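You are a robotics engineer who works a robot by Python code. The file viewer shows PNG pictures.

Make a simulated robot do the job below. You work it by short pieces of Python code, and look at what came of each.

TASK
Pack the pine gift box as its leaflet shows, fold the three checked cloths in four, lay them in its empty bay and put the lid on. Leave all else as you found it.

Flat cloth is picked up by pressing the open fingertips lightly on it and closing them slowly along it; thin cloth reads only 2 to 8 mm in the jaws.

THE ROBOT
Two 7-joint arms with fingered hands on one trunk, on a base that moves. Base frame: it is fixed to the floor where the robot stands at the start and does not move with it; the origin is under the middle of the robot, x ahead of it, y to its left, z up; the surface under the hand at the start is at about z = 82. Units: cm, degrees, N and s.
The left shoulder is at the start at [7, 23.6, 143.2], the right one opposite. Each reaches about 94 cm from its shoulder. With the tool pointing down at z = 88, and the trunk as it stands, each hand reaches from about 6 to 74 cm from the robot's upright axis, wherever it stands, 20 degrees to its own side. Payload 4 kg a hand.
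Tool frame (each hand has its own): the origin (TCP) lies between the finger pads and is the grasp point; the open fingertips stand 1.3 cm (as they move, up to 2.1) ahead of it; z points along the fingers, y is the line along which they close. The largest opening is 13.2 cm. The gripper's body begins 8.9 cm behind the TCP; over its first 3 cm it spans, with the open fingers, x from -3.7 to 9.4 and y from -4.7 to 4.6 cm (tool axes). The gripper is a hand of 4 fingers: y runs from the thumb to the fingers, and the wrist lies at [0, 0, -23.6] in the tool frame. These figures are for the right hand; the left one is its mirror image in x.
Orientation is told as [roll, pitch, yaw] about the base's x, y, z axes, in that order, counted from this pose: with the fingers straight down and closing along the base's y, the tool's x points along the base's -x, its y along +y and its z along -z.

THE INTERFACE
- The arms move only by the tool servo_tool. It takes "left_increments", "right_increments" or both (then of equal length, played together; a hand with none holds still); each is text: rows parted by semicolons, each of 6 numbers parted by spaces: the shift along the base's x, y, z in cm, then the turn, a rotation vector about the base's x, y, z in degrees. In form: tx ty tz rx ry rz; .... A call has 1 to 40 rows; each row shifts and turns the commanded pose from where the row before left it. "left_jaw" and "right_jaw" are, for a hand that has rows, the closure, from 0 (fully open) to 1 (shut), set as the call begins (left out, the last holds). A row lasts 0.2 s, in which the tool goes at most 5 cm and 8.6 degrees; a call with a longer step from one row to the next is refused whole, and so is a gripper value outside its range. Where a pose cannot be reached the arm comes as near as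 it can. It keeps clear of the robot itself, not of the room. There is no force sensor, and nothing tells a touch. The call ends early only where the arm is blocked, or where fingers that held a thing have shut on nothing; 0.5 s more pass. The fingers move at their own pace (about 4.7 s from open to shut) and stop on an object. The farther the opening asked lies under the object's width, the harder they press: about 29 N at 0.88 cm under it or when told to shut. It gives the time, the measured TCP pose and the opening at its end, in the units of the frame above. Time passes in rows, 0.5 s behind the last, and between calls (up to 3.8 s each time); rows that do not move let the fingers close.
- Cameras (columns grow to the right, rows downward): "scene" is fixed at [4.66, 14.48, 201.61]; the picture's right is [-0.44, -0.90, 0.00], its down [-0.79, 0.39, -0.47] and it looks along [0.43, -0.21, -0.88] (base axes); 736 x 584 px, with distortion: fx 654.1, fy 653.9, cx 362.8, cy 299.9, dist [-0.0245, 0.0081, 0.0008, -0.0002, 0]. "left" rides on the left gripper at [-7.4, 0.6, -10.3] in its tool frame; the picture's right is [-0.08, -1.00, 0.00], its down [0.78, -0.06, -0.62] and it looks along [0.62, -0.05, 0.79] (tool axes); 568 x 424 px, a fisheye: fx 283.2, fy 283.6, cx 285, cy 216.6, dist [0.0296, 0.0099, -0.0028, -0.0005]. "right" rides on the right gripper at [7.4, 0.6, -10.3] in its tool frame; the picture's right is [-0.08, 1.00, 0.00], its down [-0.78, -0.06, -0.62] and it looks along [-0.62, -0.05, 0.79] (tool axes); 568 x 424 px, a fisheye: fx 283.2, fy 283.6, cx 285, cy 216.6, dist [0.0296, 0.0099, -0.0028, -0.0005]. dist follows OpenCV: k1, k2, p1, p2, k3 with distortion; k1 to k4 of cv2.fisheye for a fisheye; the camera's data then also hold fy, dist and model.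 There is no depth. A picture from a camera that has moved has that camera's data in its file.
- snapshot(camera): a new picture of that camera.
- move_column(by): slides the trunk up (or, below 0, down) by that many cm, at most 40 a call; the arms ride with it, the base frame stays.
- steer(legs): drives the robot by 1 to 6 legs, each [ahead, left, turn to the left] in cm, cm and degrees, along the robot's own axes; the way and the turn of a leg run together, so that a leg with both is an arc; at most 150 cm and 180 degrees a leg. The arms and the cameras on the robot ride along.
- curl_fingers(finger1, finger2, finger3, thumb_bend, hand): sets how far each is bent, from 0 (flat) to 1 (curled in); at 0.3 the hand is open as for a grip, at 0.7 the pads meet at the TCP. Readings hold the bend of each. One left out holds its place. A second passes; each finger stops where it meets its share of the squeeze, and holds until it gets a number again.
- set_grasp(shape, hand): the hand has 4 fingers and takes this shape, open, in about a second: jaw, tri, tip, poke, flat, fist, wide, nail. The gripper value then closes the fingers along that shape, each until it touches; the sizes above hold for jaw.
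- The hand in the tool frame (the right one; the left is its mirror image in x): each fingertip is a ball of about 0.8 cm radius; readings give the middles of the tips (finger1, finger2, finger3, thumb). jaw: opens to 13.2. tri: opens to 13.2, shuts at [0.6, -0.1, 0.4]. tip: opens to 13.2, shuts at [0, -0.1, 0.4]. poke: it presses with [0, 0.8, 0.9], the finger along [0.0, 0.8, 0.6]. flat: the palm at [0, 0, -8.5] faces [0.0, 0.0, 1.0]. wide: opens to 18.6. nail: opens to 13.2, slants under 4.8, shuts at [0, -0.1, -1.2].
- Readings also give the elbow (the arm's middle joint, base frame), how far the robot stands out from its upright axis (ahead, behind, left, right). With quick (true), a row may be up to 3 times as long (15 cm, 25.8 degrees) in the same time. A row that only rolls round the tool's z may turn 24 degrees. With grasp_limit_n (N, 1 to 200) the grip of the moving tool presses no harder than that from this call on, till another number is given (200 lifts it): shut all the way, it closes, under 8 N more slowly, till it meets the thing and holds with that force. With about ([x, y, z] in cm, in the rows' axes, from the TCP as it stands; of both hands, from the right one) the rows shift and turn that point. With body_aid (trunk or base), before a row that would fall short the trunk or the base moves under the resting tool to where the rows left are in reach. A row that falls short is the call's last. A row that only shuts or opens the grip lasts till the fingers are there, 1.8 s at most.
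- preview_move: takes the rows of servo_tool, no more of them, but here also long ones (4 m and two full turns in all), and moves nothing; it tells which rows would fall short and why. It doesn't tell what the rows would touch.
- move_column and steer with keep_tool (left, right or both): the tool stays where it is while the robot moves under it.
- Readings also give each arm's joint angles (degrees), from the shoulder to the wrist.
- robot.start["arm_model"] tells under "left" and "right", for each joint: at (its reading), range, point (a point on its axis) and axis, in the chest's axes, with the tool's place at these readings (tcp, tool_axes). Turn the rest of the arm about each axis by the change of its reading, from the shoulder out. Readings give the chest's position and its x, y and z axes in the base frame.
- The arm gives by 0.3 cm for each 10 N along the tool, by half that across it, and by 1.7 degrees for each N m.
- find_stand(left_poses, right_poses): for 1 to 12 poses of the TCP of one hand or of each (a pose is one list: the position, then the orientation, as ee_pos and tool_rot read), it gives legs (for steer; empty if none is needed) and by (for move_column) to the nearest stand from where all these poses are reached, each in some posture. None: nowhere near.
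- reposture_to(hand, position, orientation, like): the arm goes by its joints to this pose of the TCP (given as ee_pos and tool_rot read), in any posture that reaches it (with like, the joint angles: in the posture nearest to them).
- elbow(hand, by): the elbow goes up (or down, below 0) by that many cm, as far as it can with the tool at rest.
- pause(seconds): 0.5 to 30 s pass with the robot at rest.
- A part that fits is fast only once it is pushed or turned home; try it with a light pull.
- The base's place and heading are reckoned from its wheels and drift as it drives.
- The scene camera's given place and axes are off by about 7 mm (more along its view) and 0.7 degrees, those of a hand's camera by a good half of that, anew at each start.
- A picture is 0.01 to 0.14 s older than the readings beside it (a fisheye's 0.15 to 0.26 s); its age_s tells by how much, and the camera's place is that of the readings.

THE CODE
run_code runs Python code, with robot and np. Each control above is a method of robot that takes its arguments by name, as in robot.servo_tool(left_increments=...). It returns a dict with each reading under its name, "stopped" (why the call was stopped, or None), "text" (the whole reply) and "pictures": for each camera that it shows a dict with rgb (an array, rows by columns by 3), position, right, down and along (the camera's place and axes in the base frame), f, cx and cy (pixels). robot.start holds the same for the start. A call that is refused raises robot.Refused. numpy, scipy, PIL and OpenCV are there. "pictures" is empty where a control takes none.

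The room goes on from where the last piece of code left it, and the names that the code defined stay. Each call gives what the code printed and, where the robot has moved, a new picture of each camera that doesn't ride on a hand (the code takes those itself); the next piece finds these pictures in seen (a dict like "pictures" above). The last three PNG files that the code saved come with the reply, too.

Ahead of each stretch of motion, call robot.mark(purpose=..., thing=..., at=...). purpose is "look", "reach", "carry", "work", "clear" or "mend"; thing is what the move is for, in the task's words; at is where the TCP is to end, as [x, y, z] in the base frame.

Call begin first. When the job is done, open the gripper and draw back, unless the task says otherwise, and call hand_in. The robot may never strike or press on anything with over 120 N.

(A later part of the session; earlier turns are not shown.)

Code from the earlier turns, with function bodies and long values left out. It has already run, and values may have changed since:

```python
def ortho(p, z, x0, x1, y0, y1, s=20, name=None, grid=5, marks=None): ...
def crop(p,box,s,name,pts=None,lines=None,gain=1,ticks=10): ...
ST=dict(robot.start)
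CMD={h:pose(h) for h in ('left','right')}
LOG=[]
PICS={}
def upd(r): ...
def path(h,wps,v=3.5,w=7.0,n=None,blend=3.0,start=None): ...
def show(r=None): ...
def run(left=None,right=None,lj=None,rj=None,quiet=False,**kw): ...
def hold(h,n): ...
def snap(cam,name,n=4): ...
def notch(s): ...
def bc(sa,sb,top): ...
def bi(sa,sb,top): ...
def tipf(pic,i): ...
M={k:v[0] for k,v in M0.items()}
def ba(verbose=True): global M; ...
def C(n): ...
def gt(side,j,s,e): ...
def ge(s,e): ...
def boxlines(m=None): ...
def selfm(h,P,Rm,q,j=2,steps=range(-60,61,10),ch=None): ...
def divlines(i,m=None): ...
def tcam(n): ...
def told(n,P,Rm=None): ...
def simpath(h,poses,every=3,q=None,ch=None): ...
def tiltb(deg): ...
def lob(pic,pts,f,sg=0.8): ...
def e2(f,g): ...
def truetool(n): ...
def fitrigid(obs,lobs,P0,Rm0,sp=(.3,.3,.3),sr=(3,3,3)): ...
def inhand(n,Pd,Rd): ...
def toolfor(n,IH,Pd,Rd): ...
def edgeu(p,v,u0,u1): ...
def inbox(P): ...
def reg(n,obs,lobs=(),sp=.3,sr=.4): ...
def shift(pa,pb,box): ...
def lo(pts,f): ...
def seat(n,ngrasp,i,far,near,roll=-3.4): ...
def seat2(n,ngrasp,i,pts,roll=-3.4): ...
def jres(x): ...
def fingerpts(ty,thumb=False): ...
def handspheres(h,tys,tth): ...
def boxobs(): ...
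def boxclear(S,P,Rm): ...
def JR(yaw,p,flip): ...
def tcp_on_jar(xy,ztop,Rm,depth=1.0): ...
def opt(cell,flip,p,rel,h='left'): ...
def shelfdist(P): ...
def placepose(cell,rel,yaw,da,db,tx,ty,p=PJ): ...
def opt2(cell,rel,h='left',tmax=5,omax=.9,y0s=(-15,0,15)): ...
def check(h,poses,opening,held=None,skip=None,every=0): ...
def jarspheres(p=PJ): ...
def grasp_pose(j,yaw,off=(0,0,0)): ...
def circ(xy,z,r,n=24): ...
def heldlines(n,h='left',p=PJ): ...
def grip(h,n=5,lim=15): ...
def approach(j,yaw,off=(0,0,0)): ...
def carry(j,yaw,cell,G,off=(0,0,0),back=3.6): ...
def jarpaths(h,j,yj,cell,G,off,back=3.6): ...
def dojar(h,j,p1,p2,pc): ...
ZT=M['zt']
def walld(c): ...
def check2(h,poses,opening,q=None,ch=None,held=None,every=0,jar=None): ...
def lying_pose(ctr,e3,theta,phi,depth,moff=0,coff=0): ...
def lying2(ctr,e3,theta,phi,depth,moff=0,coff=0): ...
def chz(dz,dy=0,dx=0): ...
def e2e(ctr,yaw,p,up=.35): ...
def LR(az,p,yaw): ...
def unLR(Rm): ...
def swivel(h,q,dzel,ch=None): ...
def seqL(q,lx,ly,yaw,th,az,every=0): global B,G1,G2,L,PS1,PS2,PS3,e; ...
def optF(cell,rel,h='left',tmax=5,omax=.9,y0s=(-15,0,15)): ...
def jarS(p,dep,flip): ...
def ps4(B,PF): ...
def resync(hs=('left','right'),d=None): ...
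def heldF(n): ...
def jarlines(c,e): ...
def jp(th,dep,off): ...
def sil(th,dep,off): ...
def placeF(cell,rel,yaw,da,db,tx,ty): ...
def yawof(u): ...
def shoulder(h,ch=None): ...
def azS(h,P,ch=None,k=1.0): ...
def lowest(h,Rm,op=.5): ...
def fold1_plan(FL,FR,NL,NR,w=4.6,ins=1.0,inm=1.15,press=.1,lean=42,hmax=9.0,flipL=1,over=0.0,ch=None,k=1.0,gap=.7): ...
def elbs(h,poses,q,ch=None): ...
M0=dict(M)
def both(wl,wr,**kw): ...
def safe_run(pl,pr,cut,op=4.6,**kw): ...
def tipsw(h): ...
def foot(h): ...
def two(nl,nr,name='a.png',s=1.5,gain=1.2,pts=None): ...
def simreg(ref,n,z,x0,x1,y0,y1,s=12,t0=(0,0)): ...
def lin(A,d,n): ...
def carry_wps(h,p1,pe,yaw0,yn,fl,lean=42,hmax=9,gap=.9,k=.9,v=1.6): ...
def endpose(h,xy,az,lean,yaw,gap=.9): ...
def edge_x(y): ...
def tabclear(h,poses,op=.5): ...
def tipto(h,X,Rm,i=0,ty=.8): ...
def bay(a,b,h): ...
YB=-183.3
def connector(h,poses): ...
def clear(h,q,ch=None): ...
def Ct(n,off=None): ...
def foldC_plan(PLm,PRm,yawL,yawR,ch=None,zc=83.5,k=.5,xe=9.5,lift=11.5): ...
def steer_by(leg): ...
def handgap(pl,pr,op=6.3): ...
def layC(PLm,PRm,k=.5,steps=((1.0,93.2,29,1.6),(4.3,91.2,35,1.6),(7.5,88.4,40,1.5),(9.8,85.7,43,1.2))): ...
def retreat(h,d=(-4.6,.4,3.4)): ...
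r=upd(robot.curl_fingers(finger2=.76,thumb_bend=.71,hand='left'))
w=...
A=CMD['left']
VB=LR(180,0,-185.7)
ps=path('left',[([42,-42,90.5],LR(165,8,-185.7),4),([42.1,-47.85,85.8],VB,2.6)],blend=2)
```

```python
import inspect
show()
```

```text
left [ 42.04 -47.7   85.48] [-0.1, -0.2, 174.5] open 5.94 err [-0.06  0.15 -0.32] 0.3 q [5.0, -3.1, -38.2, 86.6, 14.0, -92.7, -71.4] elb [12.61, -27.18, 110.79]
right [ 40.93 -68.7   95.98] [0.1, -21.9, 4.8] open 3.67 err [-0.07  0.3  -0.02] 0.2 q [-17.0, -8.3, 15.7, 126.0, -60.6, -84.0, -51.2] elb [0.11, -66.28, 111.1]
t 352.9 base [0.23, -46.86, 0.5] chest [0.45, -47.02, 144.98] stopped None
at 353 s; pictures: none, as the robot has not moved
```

```python
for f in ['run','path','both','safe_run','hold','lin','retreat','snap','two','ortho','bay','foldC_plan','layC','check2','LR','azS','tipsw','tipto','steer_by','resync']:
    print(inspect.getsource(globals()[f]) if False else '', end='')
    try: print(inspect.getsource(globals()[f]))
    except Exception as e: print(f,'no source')
snap('scene','s50'); snap('left','l50'); snap('right','r50')
two('l50','r50')
from PIL import Image
Image.fromarray(PICS['s50']['rgb'].astype(np.uint8)).resize((1472,1168),Image.LANCZOS).save('b.png')
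```

```text
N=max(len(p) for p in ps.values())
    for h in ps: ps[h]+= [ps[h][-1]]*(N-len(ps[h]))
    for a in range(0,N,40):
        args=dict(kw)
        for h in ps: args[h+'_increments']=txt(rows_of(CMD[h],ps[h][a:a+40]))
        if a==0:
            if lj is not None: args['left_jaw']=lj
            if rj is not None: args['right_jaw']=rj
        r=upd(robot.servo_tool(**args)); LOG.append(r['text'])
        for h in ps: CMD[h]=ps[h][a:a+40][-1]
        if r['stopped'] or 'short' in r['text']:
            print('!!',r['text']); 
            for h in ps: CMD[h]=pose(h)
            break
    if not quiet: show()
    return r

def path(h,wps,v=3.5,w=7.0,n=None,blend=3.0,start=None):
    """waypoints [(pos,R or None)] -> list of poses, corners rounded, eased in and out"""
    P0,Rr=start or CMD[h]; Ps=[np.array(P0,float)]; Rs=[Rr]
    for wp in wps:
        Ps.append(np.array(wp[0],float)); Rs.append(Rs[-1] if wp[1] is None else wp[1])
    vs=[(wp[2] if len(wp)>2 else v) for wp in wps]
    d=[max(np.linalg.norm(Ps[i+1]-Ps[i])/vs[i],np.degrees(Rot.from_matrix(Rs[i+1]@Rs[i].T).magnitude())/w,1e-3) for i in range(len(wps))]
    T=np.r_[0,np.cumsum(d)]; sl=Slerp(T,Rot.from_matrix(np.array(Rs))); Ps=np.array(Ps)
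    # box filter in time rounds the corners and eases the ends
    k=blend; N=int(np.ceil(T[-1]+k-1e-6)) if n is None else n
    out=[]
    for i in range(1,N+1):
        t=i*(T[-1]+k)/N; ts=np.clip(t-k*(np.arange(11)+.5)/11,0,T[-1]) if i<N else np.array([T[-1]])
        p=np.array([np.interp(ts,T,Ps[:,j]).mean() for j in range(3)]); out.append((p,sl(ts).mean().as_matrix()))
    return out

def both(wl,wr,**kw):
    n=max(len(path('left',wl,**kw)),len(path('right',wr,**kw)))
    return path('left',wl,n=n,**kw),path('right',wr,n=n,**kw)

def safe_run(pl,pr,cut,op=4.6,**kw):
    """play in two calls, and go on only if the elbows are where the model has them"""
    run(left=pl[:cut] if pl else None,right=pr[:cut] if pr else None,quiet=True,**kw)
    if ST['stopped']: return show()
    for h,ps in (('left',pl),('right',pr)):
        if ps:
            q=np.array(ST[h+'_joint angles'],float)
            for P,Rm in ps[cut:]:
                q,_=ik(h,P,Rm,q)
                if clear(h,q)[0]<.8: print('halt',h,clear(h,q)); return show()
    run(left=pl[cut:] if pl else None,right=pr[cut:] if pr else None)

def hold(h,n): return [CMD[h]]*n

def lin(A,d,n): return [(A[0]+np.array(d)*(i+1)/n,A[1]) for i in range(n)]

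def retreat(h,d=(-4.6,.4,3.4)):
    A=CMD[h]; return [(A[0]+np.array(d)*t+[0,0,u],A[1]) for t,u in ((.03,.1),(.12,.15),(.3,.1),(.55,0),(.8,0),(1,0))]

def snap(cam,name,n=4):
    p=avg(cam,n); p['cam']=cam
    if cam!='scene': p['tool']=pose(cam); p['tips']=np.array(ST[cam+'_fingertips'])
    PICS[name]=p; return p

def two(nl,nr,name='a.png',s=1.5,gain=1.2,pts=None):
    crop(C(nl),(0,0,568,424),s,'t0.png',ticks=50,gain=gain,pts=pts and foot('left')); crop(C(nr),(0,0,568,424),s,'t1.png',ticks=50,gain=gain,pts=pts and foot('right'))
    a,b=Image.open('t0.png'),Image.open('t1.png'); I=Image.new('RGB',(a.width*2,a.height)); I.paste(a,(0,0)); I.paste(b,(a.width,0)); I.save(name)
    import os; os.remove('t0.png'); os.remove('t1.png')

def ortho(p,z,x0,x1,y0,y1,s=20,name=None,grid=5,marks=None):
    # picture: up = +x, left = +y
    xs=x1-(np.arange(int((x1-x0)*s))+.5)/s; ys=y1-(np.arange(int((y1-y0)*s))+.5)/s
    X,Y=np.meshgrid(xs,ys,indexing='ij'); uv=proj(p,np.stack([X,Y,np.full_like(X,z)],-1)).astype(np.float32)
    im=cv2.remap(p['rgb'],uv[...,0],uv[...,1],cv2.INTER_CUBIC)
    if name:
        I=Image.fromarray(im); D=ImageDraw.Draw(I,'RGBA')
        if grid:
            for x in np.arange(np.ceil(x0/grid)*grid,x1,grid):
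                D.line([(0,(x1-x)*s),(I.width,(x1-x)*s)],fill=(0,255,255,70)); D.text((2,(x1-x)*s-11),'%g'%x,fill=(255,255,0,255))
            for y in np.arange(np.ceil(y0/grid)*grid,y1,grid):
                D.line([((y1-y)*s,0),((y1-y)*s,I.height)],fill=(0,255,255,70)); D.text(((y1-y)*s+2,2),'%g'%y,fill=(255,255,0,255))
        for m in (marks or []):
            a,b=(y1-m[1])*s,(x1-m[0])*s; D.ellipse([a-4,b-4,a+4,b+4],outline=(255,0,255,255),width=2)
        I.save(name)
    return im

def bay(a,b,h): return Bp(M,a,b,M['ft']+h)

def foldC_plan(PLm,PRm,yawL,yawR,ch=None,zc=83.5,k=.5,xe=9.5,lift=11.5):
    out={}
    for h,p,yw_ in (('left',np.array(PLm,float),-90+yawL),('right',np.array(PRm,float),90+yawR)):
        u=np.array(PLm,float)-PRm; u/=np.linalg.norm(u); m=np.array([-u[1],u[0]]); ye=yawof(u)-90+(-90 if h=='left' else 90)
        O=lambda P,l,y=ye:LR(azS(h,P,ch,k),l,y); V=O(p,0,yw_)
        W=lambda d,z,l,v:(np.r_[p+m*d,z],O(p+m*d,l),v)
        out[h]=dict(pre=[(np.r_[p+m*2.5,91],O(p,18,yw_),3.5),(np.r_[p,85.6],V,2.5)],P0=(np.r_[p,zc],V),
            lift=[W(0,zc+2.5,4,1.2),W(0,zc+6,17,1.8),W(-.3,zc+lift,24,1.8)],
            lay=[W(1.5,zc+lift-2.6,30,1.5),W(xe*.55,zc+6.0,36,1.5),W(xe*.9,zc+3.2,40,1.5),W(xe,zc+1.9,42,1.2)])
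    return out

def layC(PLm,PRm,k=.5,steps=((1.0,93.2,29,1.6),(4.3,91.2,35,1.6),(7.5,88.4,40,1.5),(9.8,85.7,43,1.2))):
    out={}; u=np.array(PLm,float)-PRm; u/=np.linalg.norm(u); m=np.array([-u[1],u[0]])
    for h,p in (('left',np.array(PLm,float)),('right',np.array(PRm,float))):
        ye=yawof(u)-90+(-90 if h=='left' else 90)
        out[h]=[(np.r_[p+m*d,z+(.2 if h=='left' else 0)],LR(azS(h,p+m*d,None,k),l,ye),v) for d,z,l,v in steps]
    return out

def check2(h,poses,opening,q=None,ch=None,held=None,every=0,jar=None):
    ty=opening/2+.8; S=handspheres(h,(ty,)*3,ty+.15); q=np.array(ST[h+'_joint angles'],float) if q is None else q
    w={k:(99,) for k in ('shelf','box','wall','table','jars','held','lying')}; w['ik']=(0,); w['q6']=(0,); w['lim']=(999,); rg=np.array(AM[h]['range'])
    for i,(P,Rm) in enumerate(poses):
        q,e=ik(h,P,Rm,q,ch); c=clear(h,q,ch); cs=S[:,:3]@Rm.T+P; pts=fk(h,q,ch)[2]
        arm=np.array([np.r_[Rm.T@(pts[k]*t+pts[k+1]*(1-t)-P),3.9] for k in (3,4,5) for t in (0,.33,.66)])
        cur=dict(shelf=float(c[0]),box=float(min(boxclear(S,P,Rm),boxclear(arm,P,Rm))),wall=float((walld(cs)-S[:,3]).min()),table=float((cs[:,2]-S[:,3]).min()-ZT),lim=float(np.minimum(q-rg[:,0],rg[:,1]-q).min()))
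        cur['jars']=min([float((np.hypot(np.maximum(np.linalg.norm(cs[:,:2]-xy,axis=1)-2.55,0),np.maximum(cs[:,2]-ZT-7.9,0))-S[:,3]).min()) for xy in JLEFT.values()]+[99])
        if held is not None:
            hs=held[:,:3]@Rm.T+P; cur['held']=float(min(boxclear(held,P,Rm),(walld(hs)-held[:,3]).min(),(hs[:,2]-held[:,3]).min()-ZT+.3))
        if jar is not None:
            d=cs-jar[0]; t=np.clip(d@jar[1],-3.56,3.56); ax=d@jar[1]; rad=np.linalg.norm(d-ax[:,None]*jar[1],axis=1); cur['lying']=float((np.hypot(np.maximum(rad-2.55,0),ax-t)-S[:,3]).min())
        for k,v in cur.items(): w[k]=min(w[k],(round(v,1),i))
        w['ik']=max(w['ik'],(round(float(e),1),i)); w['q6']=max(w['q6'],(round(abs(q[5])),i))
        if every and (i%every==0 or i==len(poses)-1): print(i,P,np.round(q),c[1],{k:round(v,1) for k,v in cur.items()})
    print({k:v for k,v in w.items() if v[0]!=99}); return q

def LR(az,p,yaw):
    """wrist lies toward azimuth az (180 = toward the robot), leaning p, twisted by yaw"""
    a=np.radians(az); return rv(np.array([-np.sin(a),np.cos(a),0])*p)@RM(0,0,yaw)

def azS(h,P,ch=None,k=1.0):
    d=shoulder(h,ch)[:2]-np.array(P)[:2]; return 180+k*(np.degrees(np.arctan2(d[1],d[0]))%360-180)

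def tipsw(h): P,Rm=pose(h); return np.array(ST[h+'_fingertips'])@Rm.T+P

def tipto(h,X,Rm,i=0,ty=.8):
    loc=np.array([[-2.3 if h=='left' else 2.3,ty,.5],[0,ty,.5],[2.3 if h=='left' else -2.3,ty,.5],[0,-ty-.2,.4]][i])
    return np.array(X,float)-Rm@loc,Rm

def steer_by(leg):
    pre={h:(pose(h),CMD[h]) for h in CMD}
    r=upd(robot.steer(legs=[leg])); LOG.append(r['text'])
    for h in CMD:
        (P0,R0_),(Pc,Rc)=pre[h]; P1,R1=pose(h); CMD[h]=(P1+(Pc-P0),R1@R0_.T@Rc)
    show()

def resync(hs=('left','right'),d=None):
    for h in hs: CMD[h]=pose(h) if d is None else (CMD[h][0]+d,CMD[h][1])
at 353 s; pictures: a.png, b.png
```

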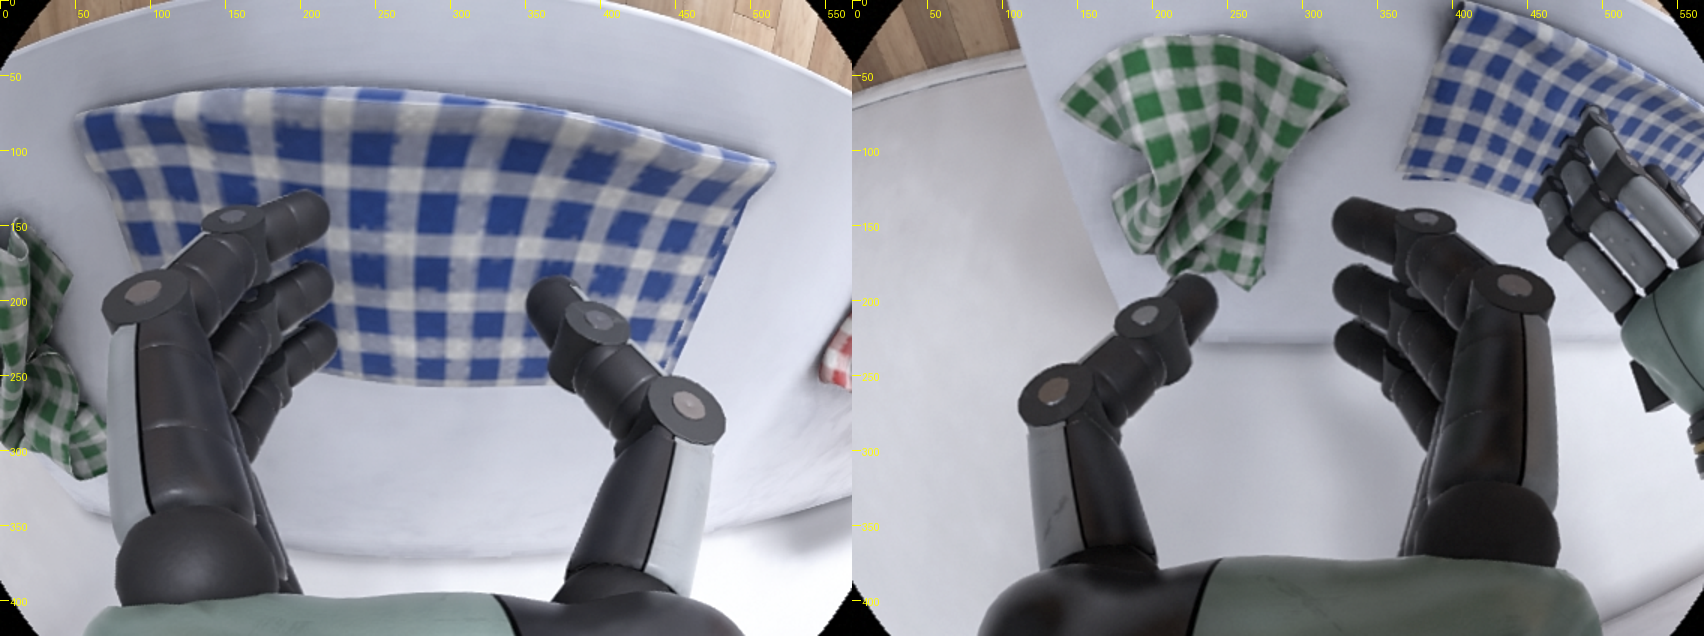

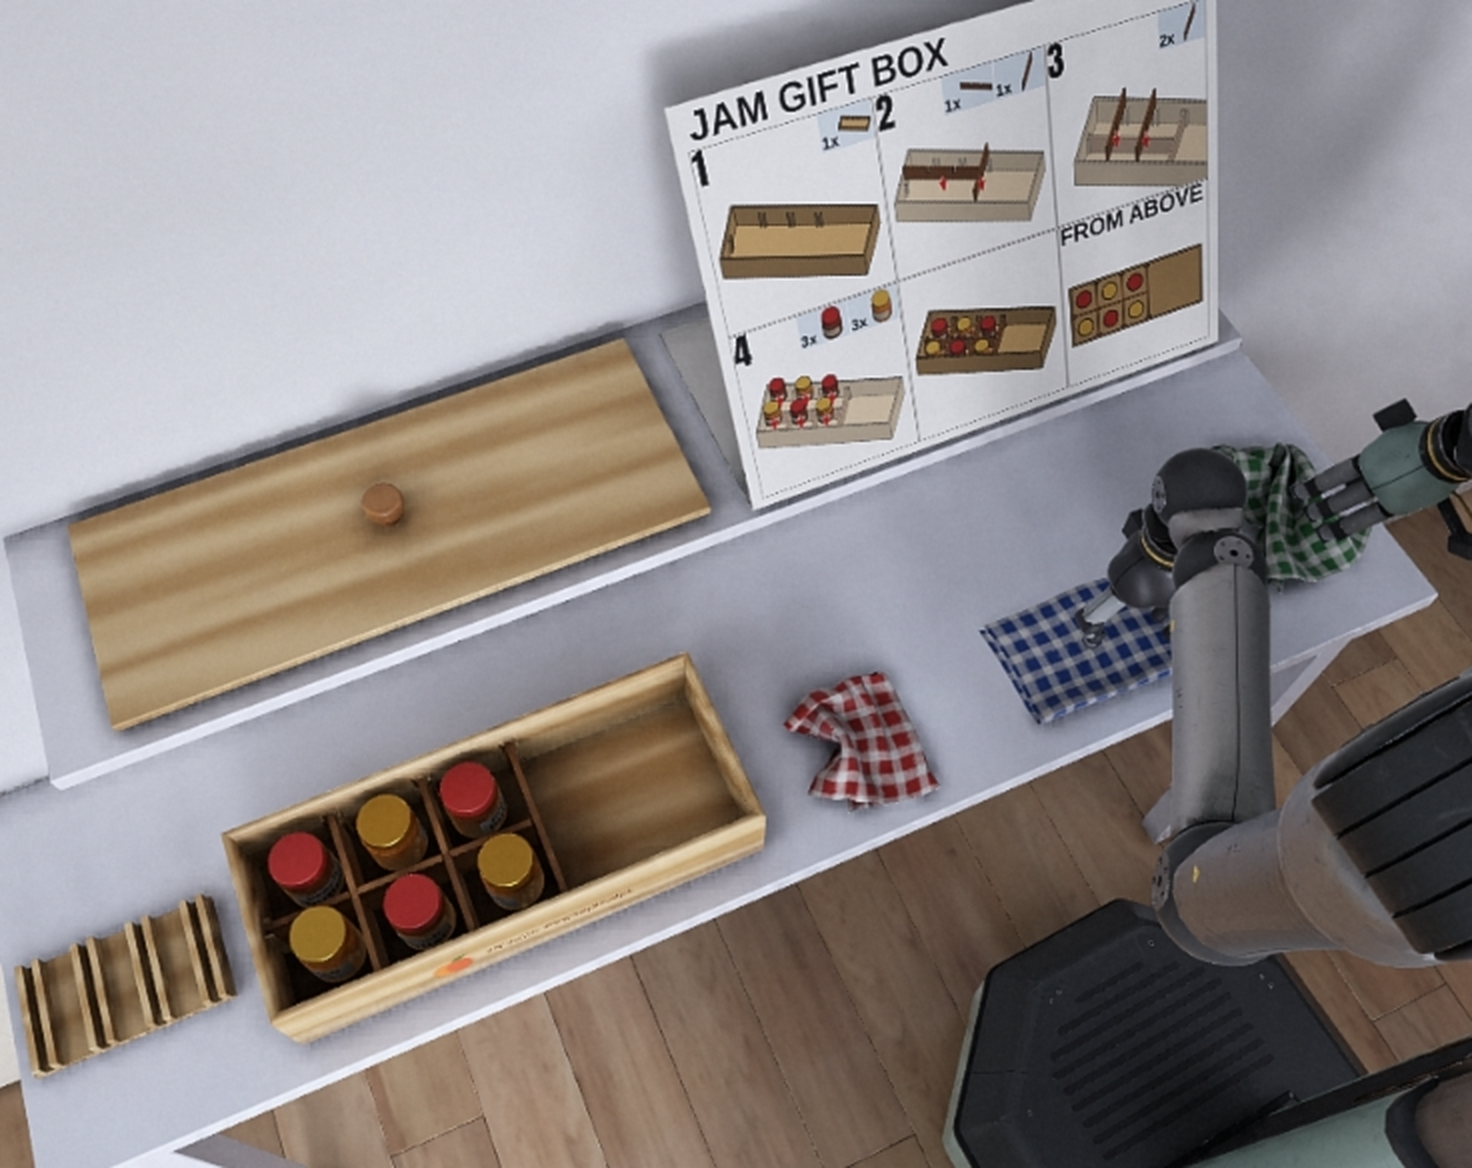

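```python
tw=tipsw('left'); print(tw)
ortho(C('l50'),ZT+.5,33,53,-64,-32,40,'a.png',grid=2,marks=[t[:2] for t in tw])
ortho(C('s50'),ZT+.5,33,53,-64,-32,40,'b.png',grid=2,marks=[t[:2] for t in tw])
print(VB, unLR(VB))
```

```text
[[ 39.34 -51.26  85.04]
 [ 41.62 -51.47  84.9 ]
 [ 43.98 -51.54  84.96]
 [ 42.34 -43.77  85.08]]
[[ 1.  -0.1  0. ]
 [-0.1 -1.   0. ]
 [ 0.   0.  -1. ]] [180.    0.  174.3]
at 353 s; pictures: a.png, b.png
```

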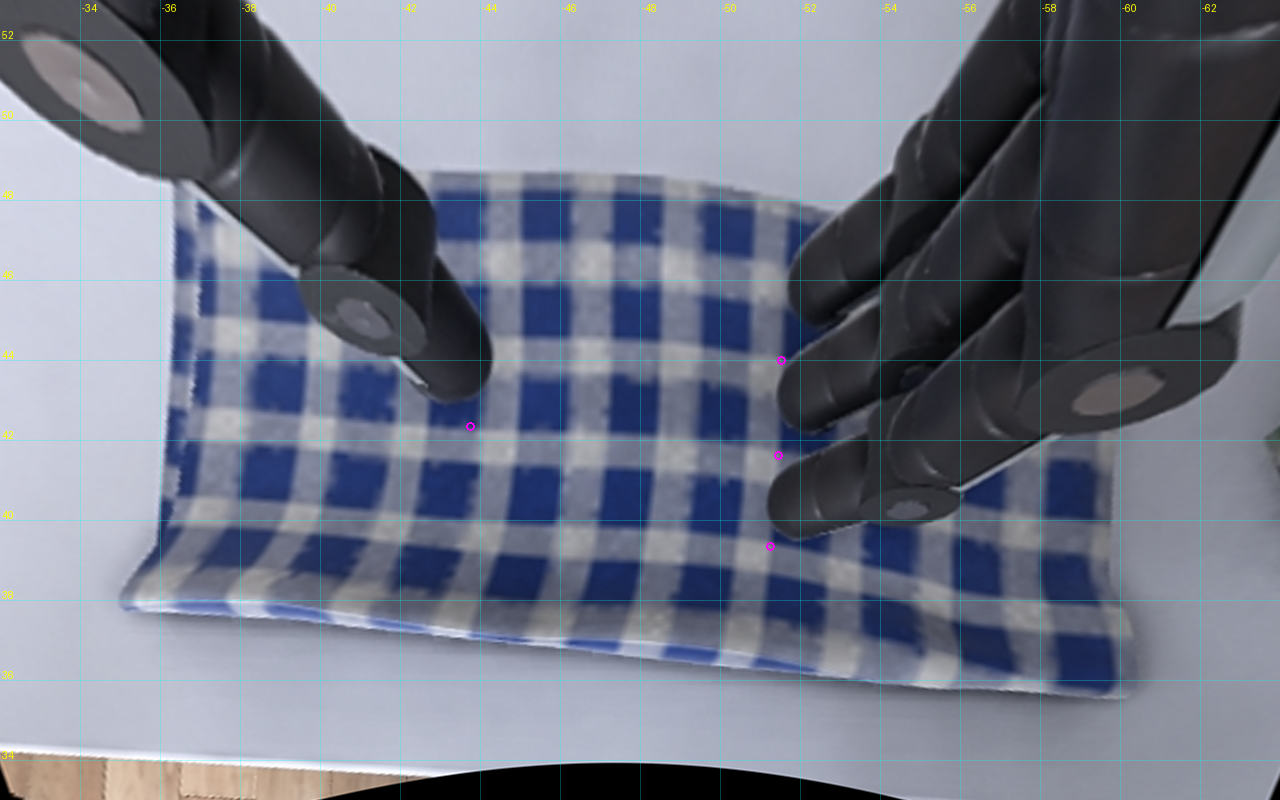

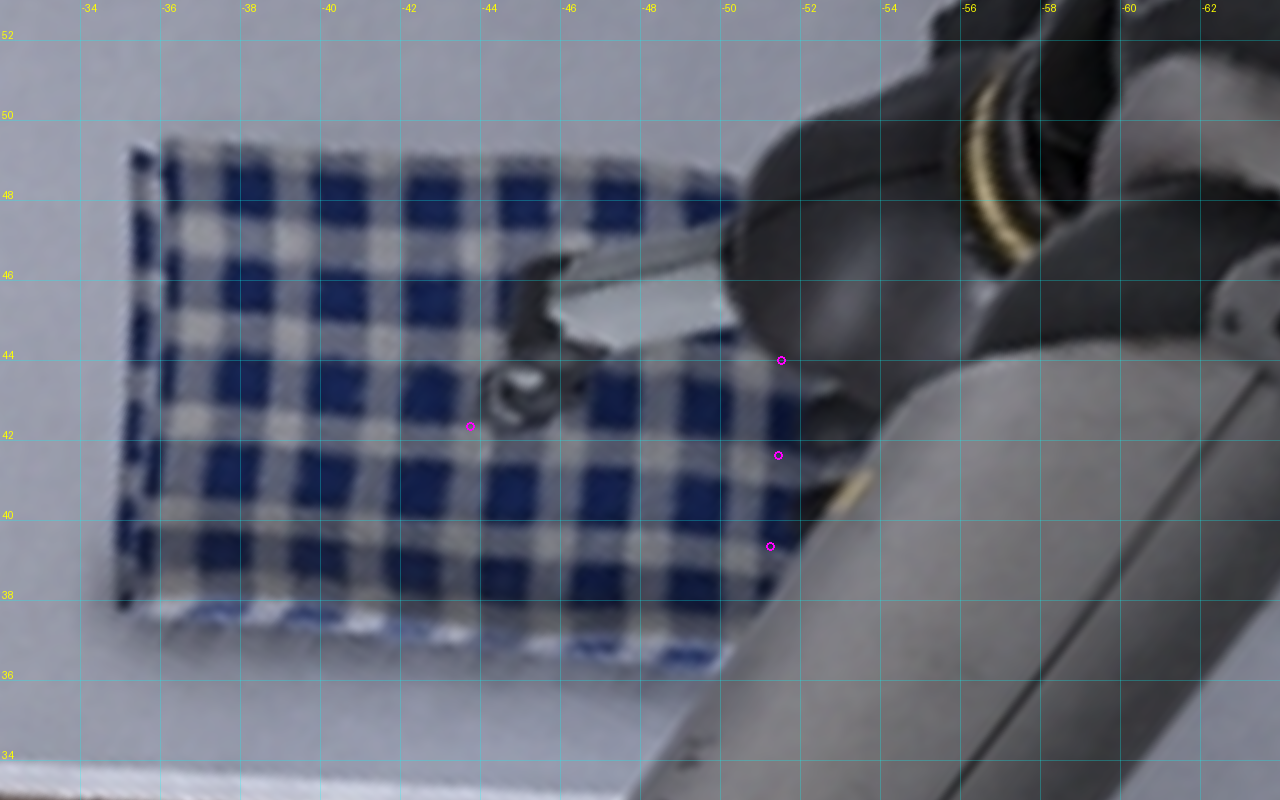

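```python
PB=np.array([42.5,-48.33,83.62])
robot.mark(purpose='reach',thing='blue checked cloth',at=PB.tolist())
run(left=path('left',[([42.5,-48.33,84.8],VB,1.2),(PB,VB,.7)],blend=1.5),quiet=True)
robot.mark(purpose='work',thing='blue checked cloth',at=PB.tolist())
run(left=hold('left',12),lj=.98,grasp_limit_n=16,quiet=True)
r=upd(robot.curl_fingers(finger2=.76,thumb_bend=.71,hand='left')); show()
print(ST['left_fingertips'])
snap('left','l51'); snap('right','r51'); two('l51','r51')
```

```text
left [ 42.51 -48.28  83.67] [0.0, 0.0, 174.5] open 1.06 err [0.01 0.05 0.05] 0.2 q [5.7, -4.5, -37.5, 82.1, 13.4, -89.2, -71.4] elb [12.99, -28.0, 110.9]
right [ 40.92 -68.7   95.98] [0.1, -21.9, 4.8] open 3.67 err [-0.08  0.3  -0.02] 0.2 q [-16.9, -8.3, 15.7, 125.9, -60.6, -84.0, -51.2] elb [0.11, -66.28, 111.1]
t 360.3 base [0.23, -46.86, 0.5] chest [0.37, -47.01, 144.98] stopped None
[[-2.3, 0.1, 0.2], [0.0, 0.79, 0.5], [2.27, 0.29, 0.19], [-0.02, -1.11, 0.32]]
at 360 s; pictures: scene, a.png
```

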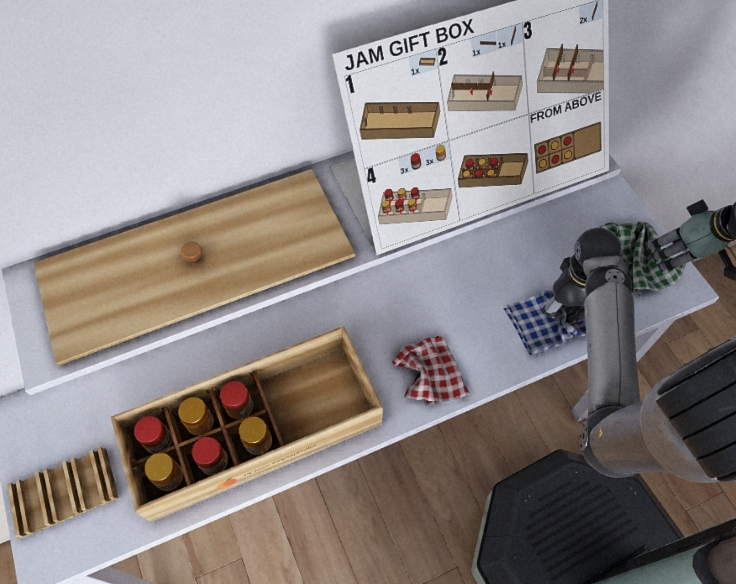

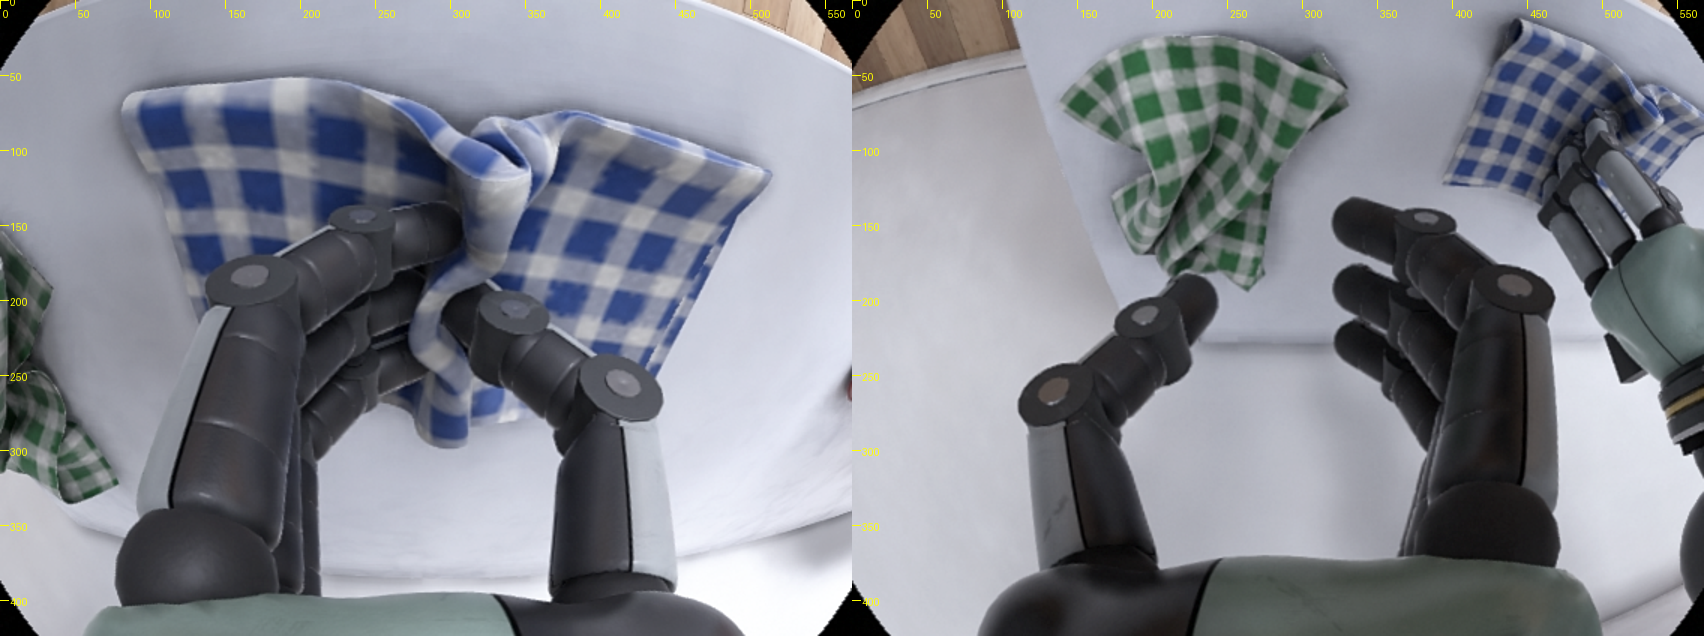

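```python
def OB(l,az=190,y=YB): return LR(az,l,y)
up=[([42.5,-48.33,86.2],LR(185,2,-185.7),1.2),([42.6,-48.3,91],LR(185,7,-185.5),2.0),([42.8,-48.0,97],LR(185,11,-185),2.5),([43.5,-42,101.5],LR(188,13,-184.5),3.2),([45.5,-12,103.3],OB(14,195),3.6),(bay(-1.0,-6.5,20),OB(14,198),3.0)]
p1=path('left',up); print(len(p1)); q=check2('left',p1,1.0,every=3)
dn=[(bay(.2,-5.8,13.5),OB(14,200),1.8),(bay(.3,-6,10.3),OB(14,200),1.4)]
p2=path('left',dn,start=p1[-1]); q=check2('left',p2,1.0,q=q,every=2)
ly=[(bay(.4,-9.5,9.2),OB(14,200),1.3),(bay(.4,-12.8,6.8),OB(14,200),1.3),(bay(.4,-15,4.2),OB(14,200),1.3),(bay(.4,-15.6,2.8),OB(14,200),1.0)]
p3=path('left',ly,start=p2[-1]); q=check2('left',p3,1.0,q=q,every=2)
print(bay(0,-12.85,0))
```

```text
29
0 [ 42.5  -48.33  83.81] [  6.  -5. -37.  82.  13. -89. -72.] j6 {'shelf': 6.6, 'box': 35.4, 'wall': 24.6, 'table': 0.3, 'lim': 18.3, 'jars': 56.9}
3 [ 42.52 -48.32  86.89] [  6.  -2. -41.  89.  15. -92. -70.] j6 {'shelf': 5.5, 'box': 35.0, 'wall': 25.1, 'table': 3.2, 'lim': 21.2, 'jars': 56.9}
6 [ 42.67 -48.2   92.93] [  8.   4. -48. 100.  16. -99. -64.] j6 {'shelf': 6.2, 'box': 34.2, 'wall': 25.3, 'table': 9.0, 'lim': 16.5, 'jars': 57.3}
9 [ 43.18 -44.71  99.38] [  11.    9.  -48.  113.   16. -106.  -62.] block {'shelf': 3.5, 'box': 32.8, 'wall': 25.0, 'table': 15.3, 'lim': 8.8, 'jars': 55.1}
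12 [ 43.94 -35.42 101.89] [   5.   15.  -35.  122.   18. -109.  -74.] block {'shelf': 3.3, 'box': 28.3, 'wall': 24.8, 'table': 17.8, 'lim': 6.5, 'jars': 47.0}
15 [ 44.64 -24.96 102.52] [  -3.   15.  -17.  125.   21. -108.  -94.] block {'shelf': 3.0, 'box': 20.2, 'wall': 24.7, 'table': 18.4, 'lim': 7.2, 'jars': 37.6}
18 [ 45.34 -14.57 103.12] [  -4.   10.    2.  123.   24. -108. -116.] block {'shelf': 2.8, 'box': 13.2, 'wall': 24.7, 'table': 19.0, 'lim': 7.1, 'jars': 29.0}
21 [ 46.27  -5.38 103.22] [   1.    8.   17.  117.   25. -108. -133.] block {'shelf': 2.4, 'box': 10.3, 'wall': 24.3, 'table': 19.1, 'lim': 7.3, 'jars': 21.7}
24 [ 47.28   3.31 103.12] [   9.    9.   29.  106.   23. -106. -145.] block {'shelf': 2.0, 'box': 11.1, 'wall': 23.8, 'table': 19.0, 'lim': 8.9, 'jars': 15.3}
27 [ 48.05   9.97 103.04] [  16.   12.   37.   96.   21. -104. -152.] block {'shelf': 1.7, 'box': 11.2, 'wall': 23.5, 'table': 18.9, 'lim': 11.4, 'jars': 12.3}
28 [ 48.11  10.43 103.03] [  16.   12.   37.   95.   21. -103. -152.] block {'shelf': 1.7, 'box': 11.2, 'wall': 23.5, 'table': 18.9, 'lim': 11.7, 'jars': 12.2}
{'shelf': (1.7, 27), 'box': (10.3, 21), 'wall': (23.5, 27), 'table': (0.3, 0), 'jars': (12.2, 28), 'ik': (0.0, 28), 'q6': (109, 12), 'lim': (6.4, 11)}
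0 [ 48.16  10.46 102.74] [  16.   12.   37.   95.   21. -103. -152.] block {'shelf': 1.8, 'box': 11.0, 'wall': 23.4, 'table': 18.6, 'lim': 12.1, 'jars': 11.9}
2 [ 48.61  10.69 100.4 ] [  16.   11.   38.   92.   21.  -99. -153.] block {'shelf': 1.8, 'box': 9.2, 'wall': 23.0, 'table': 16.2, 'lim': 16.1, 'jars': 9.7}
4 [49.2  10.95 96.99] [  17.    9.   39.   87.   20.  -93. -154.] block {'shelf': 3.1, 'box': 7.0, 'wall': 22.4, 'table': 12.8, 'lim': 17.9, 'jars': 6.6}
6 [49.41 10.92 94.26] [  18.    8.   41.   83.   19.  -89. -155.] fl {'shelf': 5.1, 'box': 4.7, 'wall': 22.2, 'table': 10.1, 'lim': 17.1, 'jars': 4.4}
8 [49.44 10.86 93.33] [  18.    8.   42.   82.   19.  -87. -155.] j6 {'shelf': 5.1, 'box': 3.7, 'wall': 22.2, 'table': 9.2, 'lim': 16.9, 'jars': 3.9}
{'shelf': (1.8, 0), 'box': (3.7, 8), 'wall': (22.2, 6), 'table': (9.2, 8), 'jars': (3.9, 8), 'ik': (0.0, 8), 'q6': (103, 0), 'lim': (12.1, 0)}
0 [49.43 10.68 93.28] [  18.    7.   41.   82.   19.  -87. -155.] j6 {'shelf': 5.1, 'box': 3.7, 'wall': 22.2, 'table': 9.1, 'lim': 17.0, 'jars': 3.9}
2 [49.39  9.23 92.82] [  16.    6.   40.   84.   20.  -87. -154.] j6 {'shelf': 5.1, 'box': 3.7, 'wall': 22.1, 'table': 8.7, 'lim': 17.7, 'jars': 4.6}
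4 [49.31  7.02 91.88] [  15.    4.   38.   86.   21.  -86. -153.] j6 {'shelf': 5.0, 'box': 4.5, 'wall': 22.1, 'table': 7.7, 'lim': 18.8, 'jars': 5.6}
6 [49.2   5.03 90.52] [  13.    2.   37.   86.   22.  -84. -152.] j6 {'shelf': 5.2, 'box': 4.6, 'wall': 22.0, 'table': 6.4, 'lim': 19.6, 'jars': 6.3}
8 [49.1   3.26 88.87] [  12.   -0.   36.   86.   22.  -82. -152.] j6 {'shelf': 5.7, 'box': 2.3, 'wall': 22.0, 'table': 4.7, 'lim': 20.2, 'jars': 6.7}
10 [49.02  1.9  87.06] [  11.   -2.   36.   85.   22.  -79. -152.] j6 {'shelf': 6.5, 'box': 0.8, 'wall': 22.0, 'table': 2.9, 'lim': 20.4, 'jars': 7.4}
12 [48.98  1.32 85.97] [  11.   -3.   36.   84.   22.  -77. -151.] j6 {'shelf': 7.1, 'box': 0.1, 'wall': 22.0, 'table': 1.8, 'lim': 20.5, 'jars': 7.9}
13 [48.98  1.27 85.83] [  11.   -3.   36.   84.   22.  -77. -151.] j6 {'shelf': 7.1, 'box': 0.1, 'wall': 22.0, 'table': 1.7, 'lim': 20.4, 'jars': 7.9}
{'shelf': (5.0, 4), 'box': (0.1, 12), 'wall': (22.0, 5), 'table': (1.7, 13), 'jars': (3.9, 0), 'ik': (0.0, 13), 'q6': (87, 3), 'lim': (17.0, 0)}
[48.74  4.03 83.03]
at 360 s; pictures: none, as the robot has not moved
```

```python
robot.mark(purpose='carry',thing='blue checked cloth',at=bay(.4,-15,2.8).tolist())
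run(left=p1[:9])
snap('left','l52'); snap('right','r52'); two('l52','r52')
snap('scene','s52'); crop(C('s52'),(440,200,736,420),4,'b.png',ticks=20)
```

```text
left [ 42.8  -46.5   97.18] [-2.3, 10.5, 175.0] open 1.1 err [-0.14  0.16 -0.25] 0.5 q [12.2, 8.6, -52.8, 108.4, 22.7, -104.5, -64.2] elb [16.31, -20.6, 111.49]
right [ 40.94 -68.68  95.99] [0.1, -21.9, 4.8] open 3.67 err [-0.06  0.32 -0.01] 0.2 q [-17.0, -8.3, 15.8, 126.0, -60.6, -84.0, -51.3] elb [0.11, -66.28, 111.1]
t 362.7 base [0.23, -46.85, 0.5] chest [0.45, -47.0, 144.98] stopped None
at 365 s; pictures: scene, a.png, b.png
```

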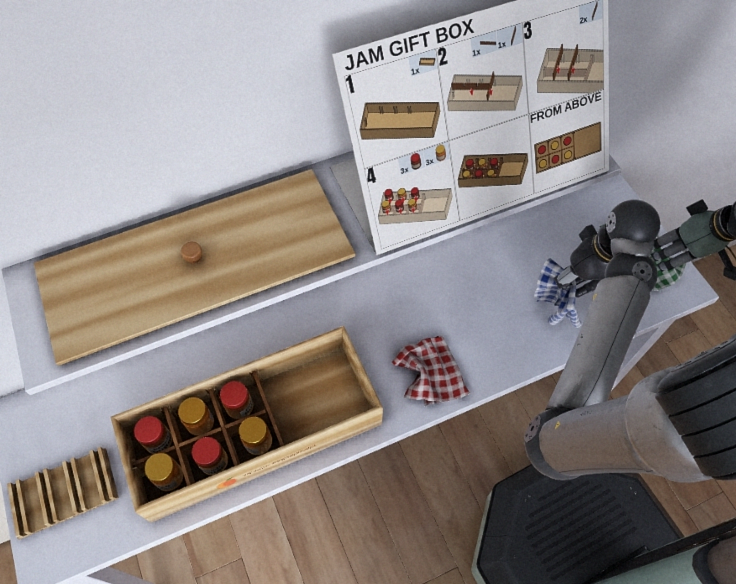

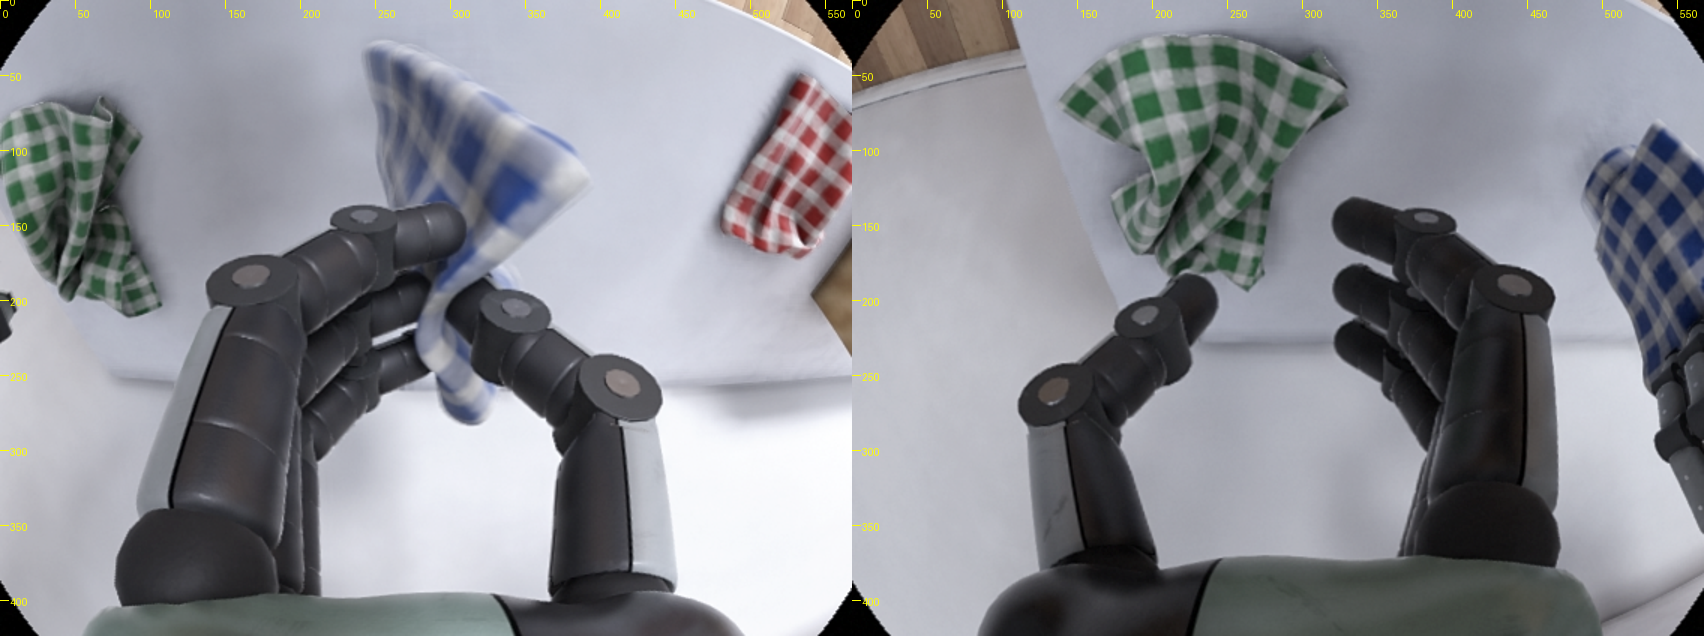

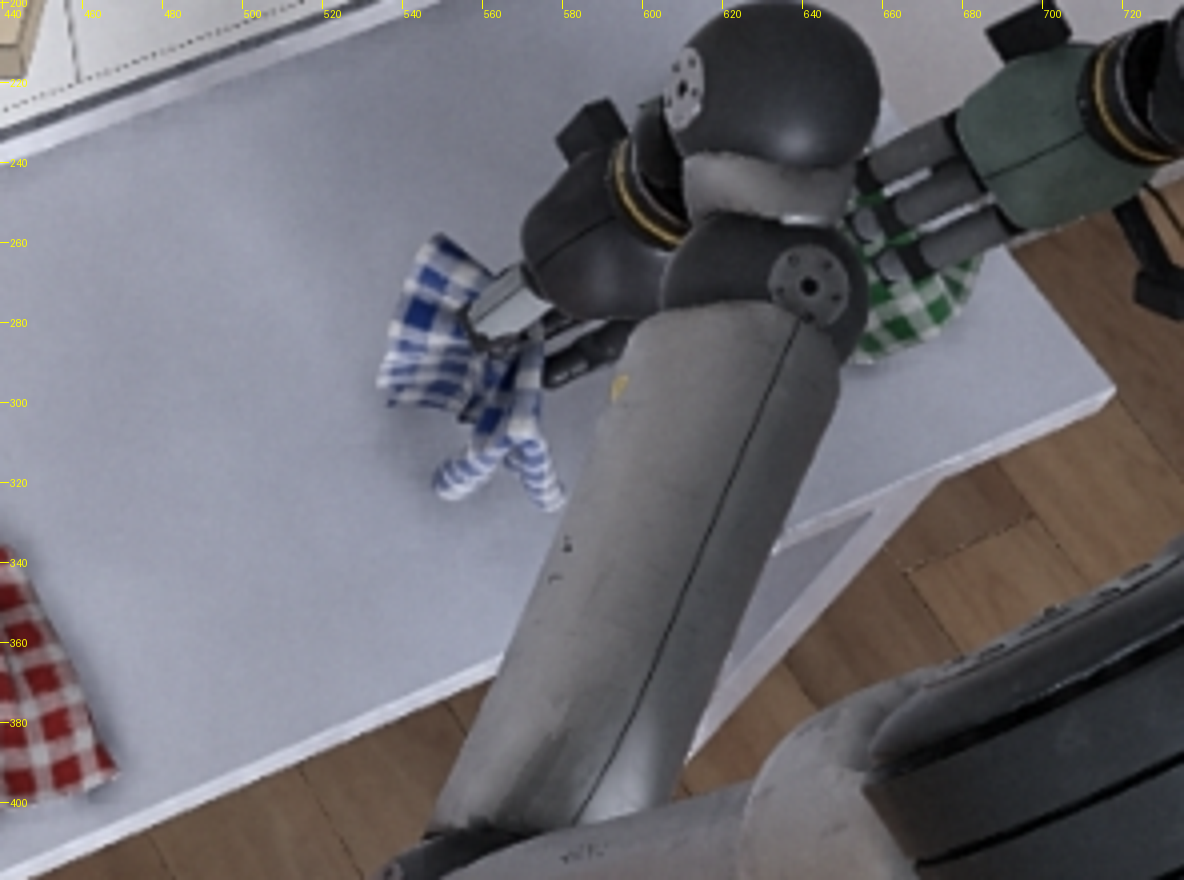

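```python
snap('left','l52'); snap('right','r52'); two('l52','r52')
snap('scene','s52'); crop(C('s52'),(510,240,610,340),9,'b.png',ticks=10)
```

```text
at 365 s; pictures: a.png, b.png
```

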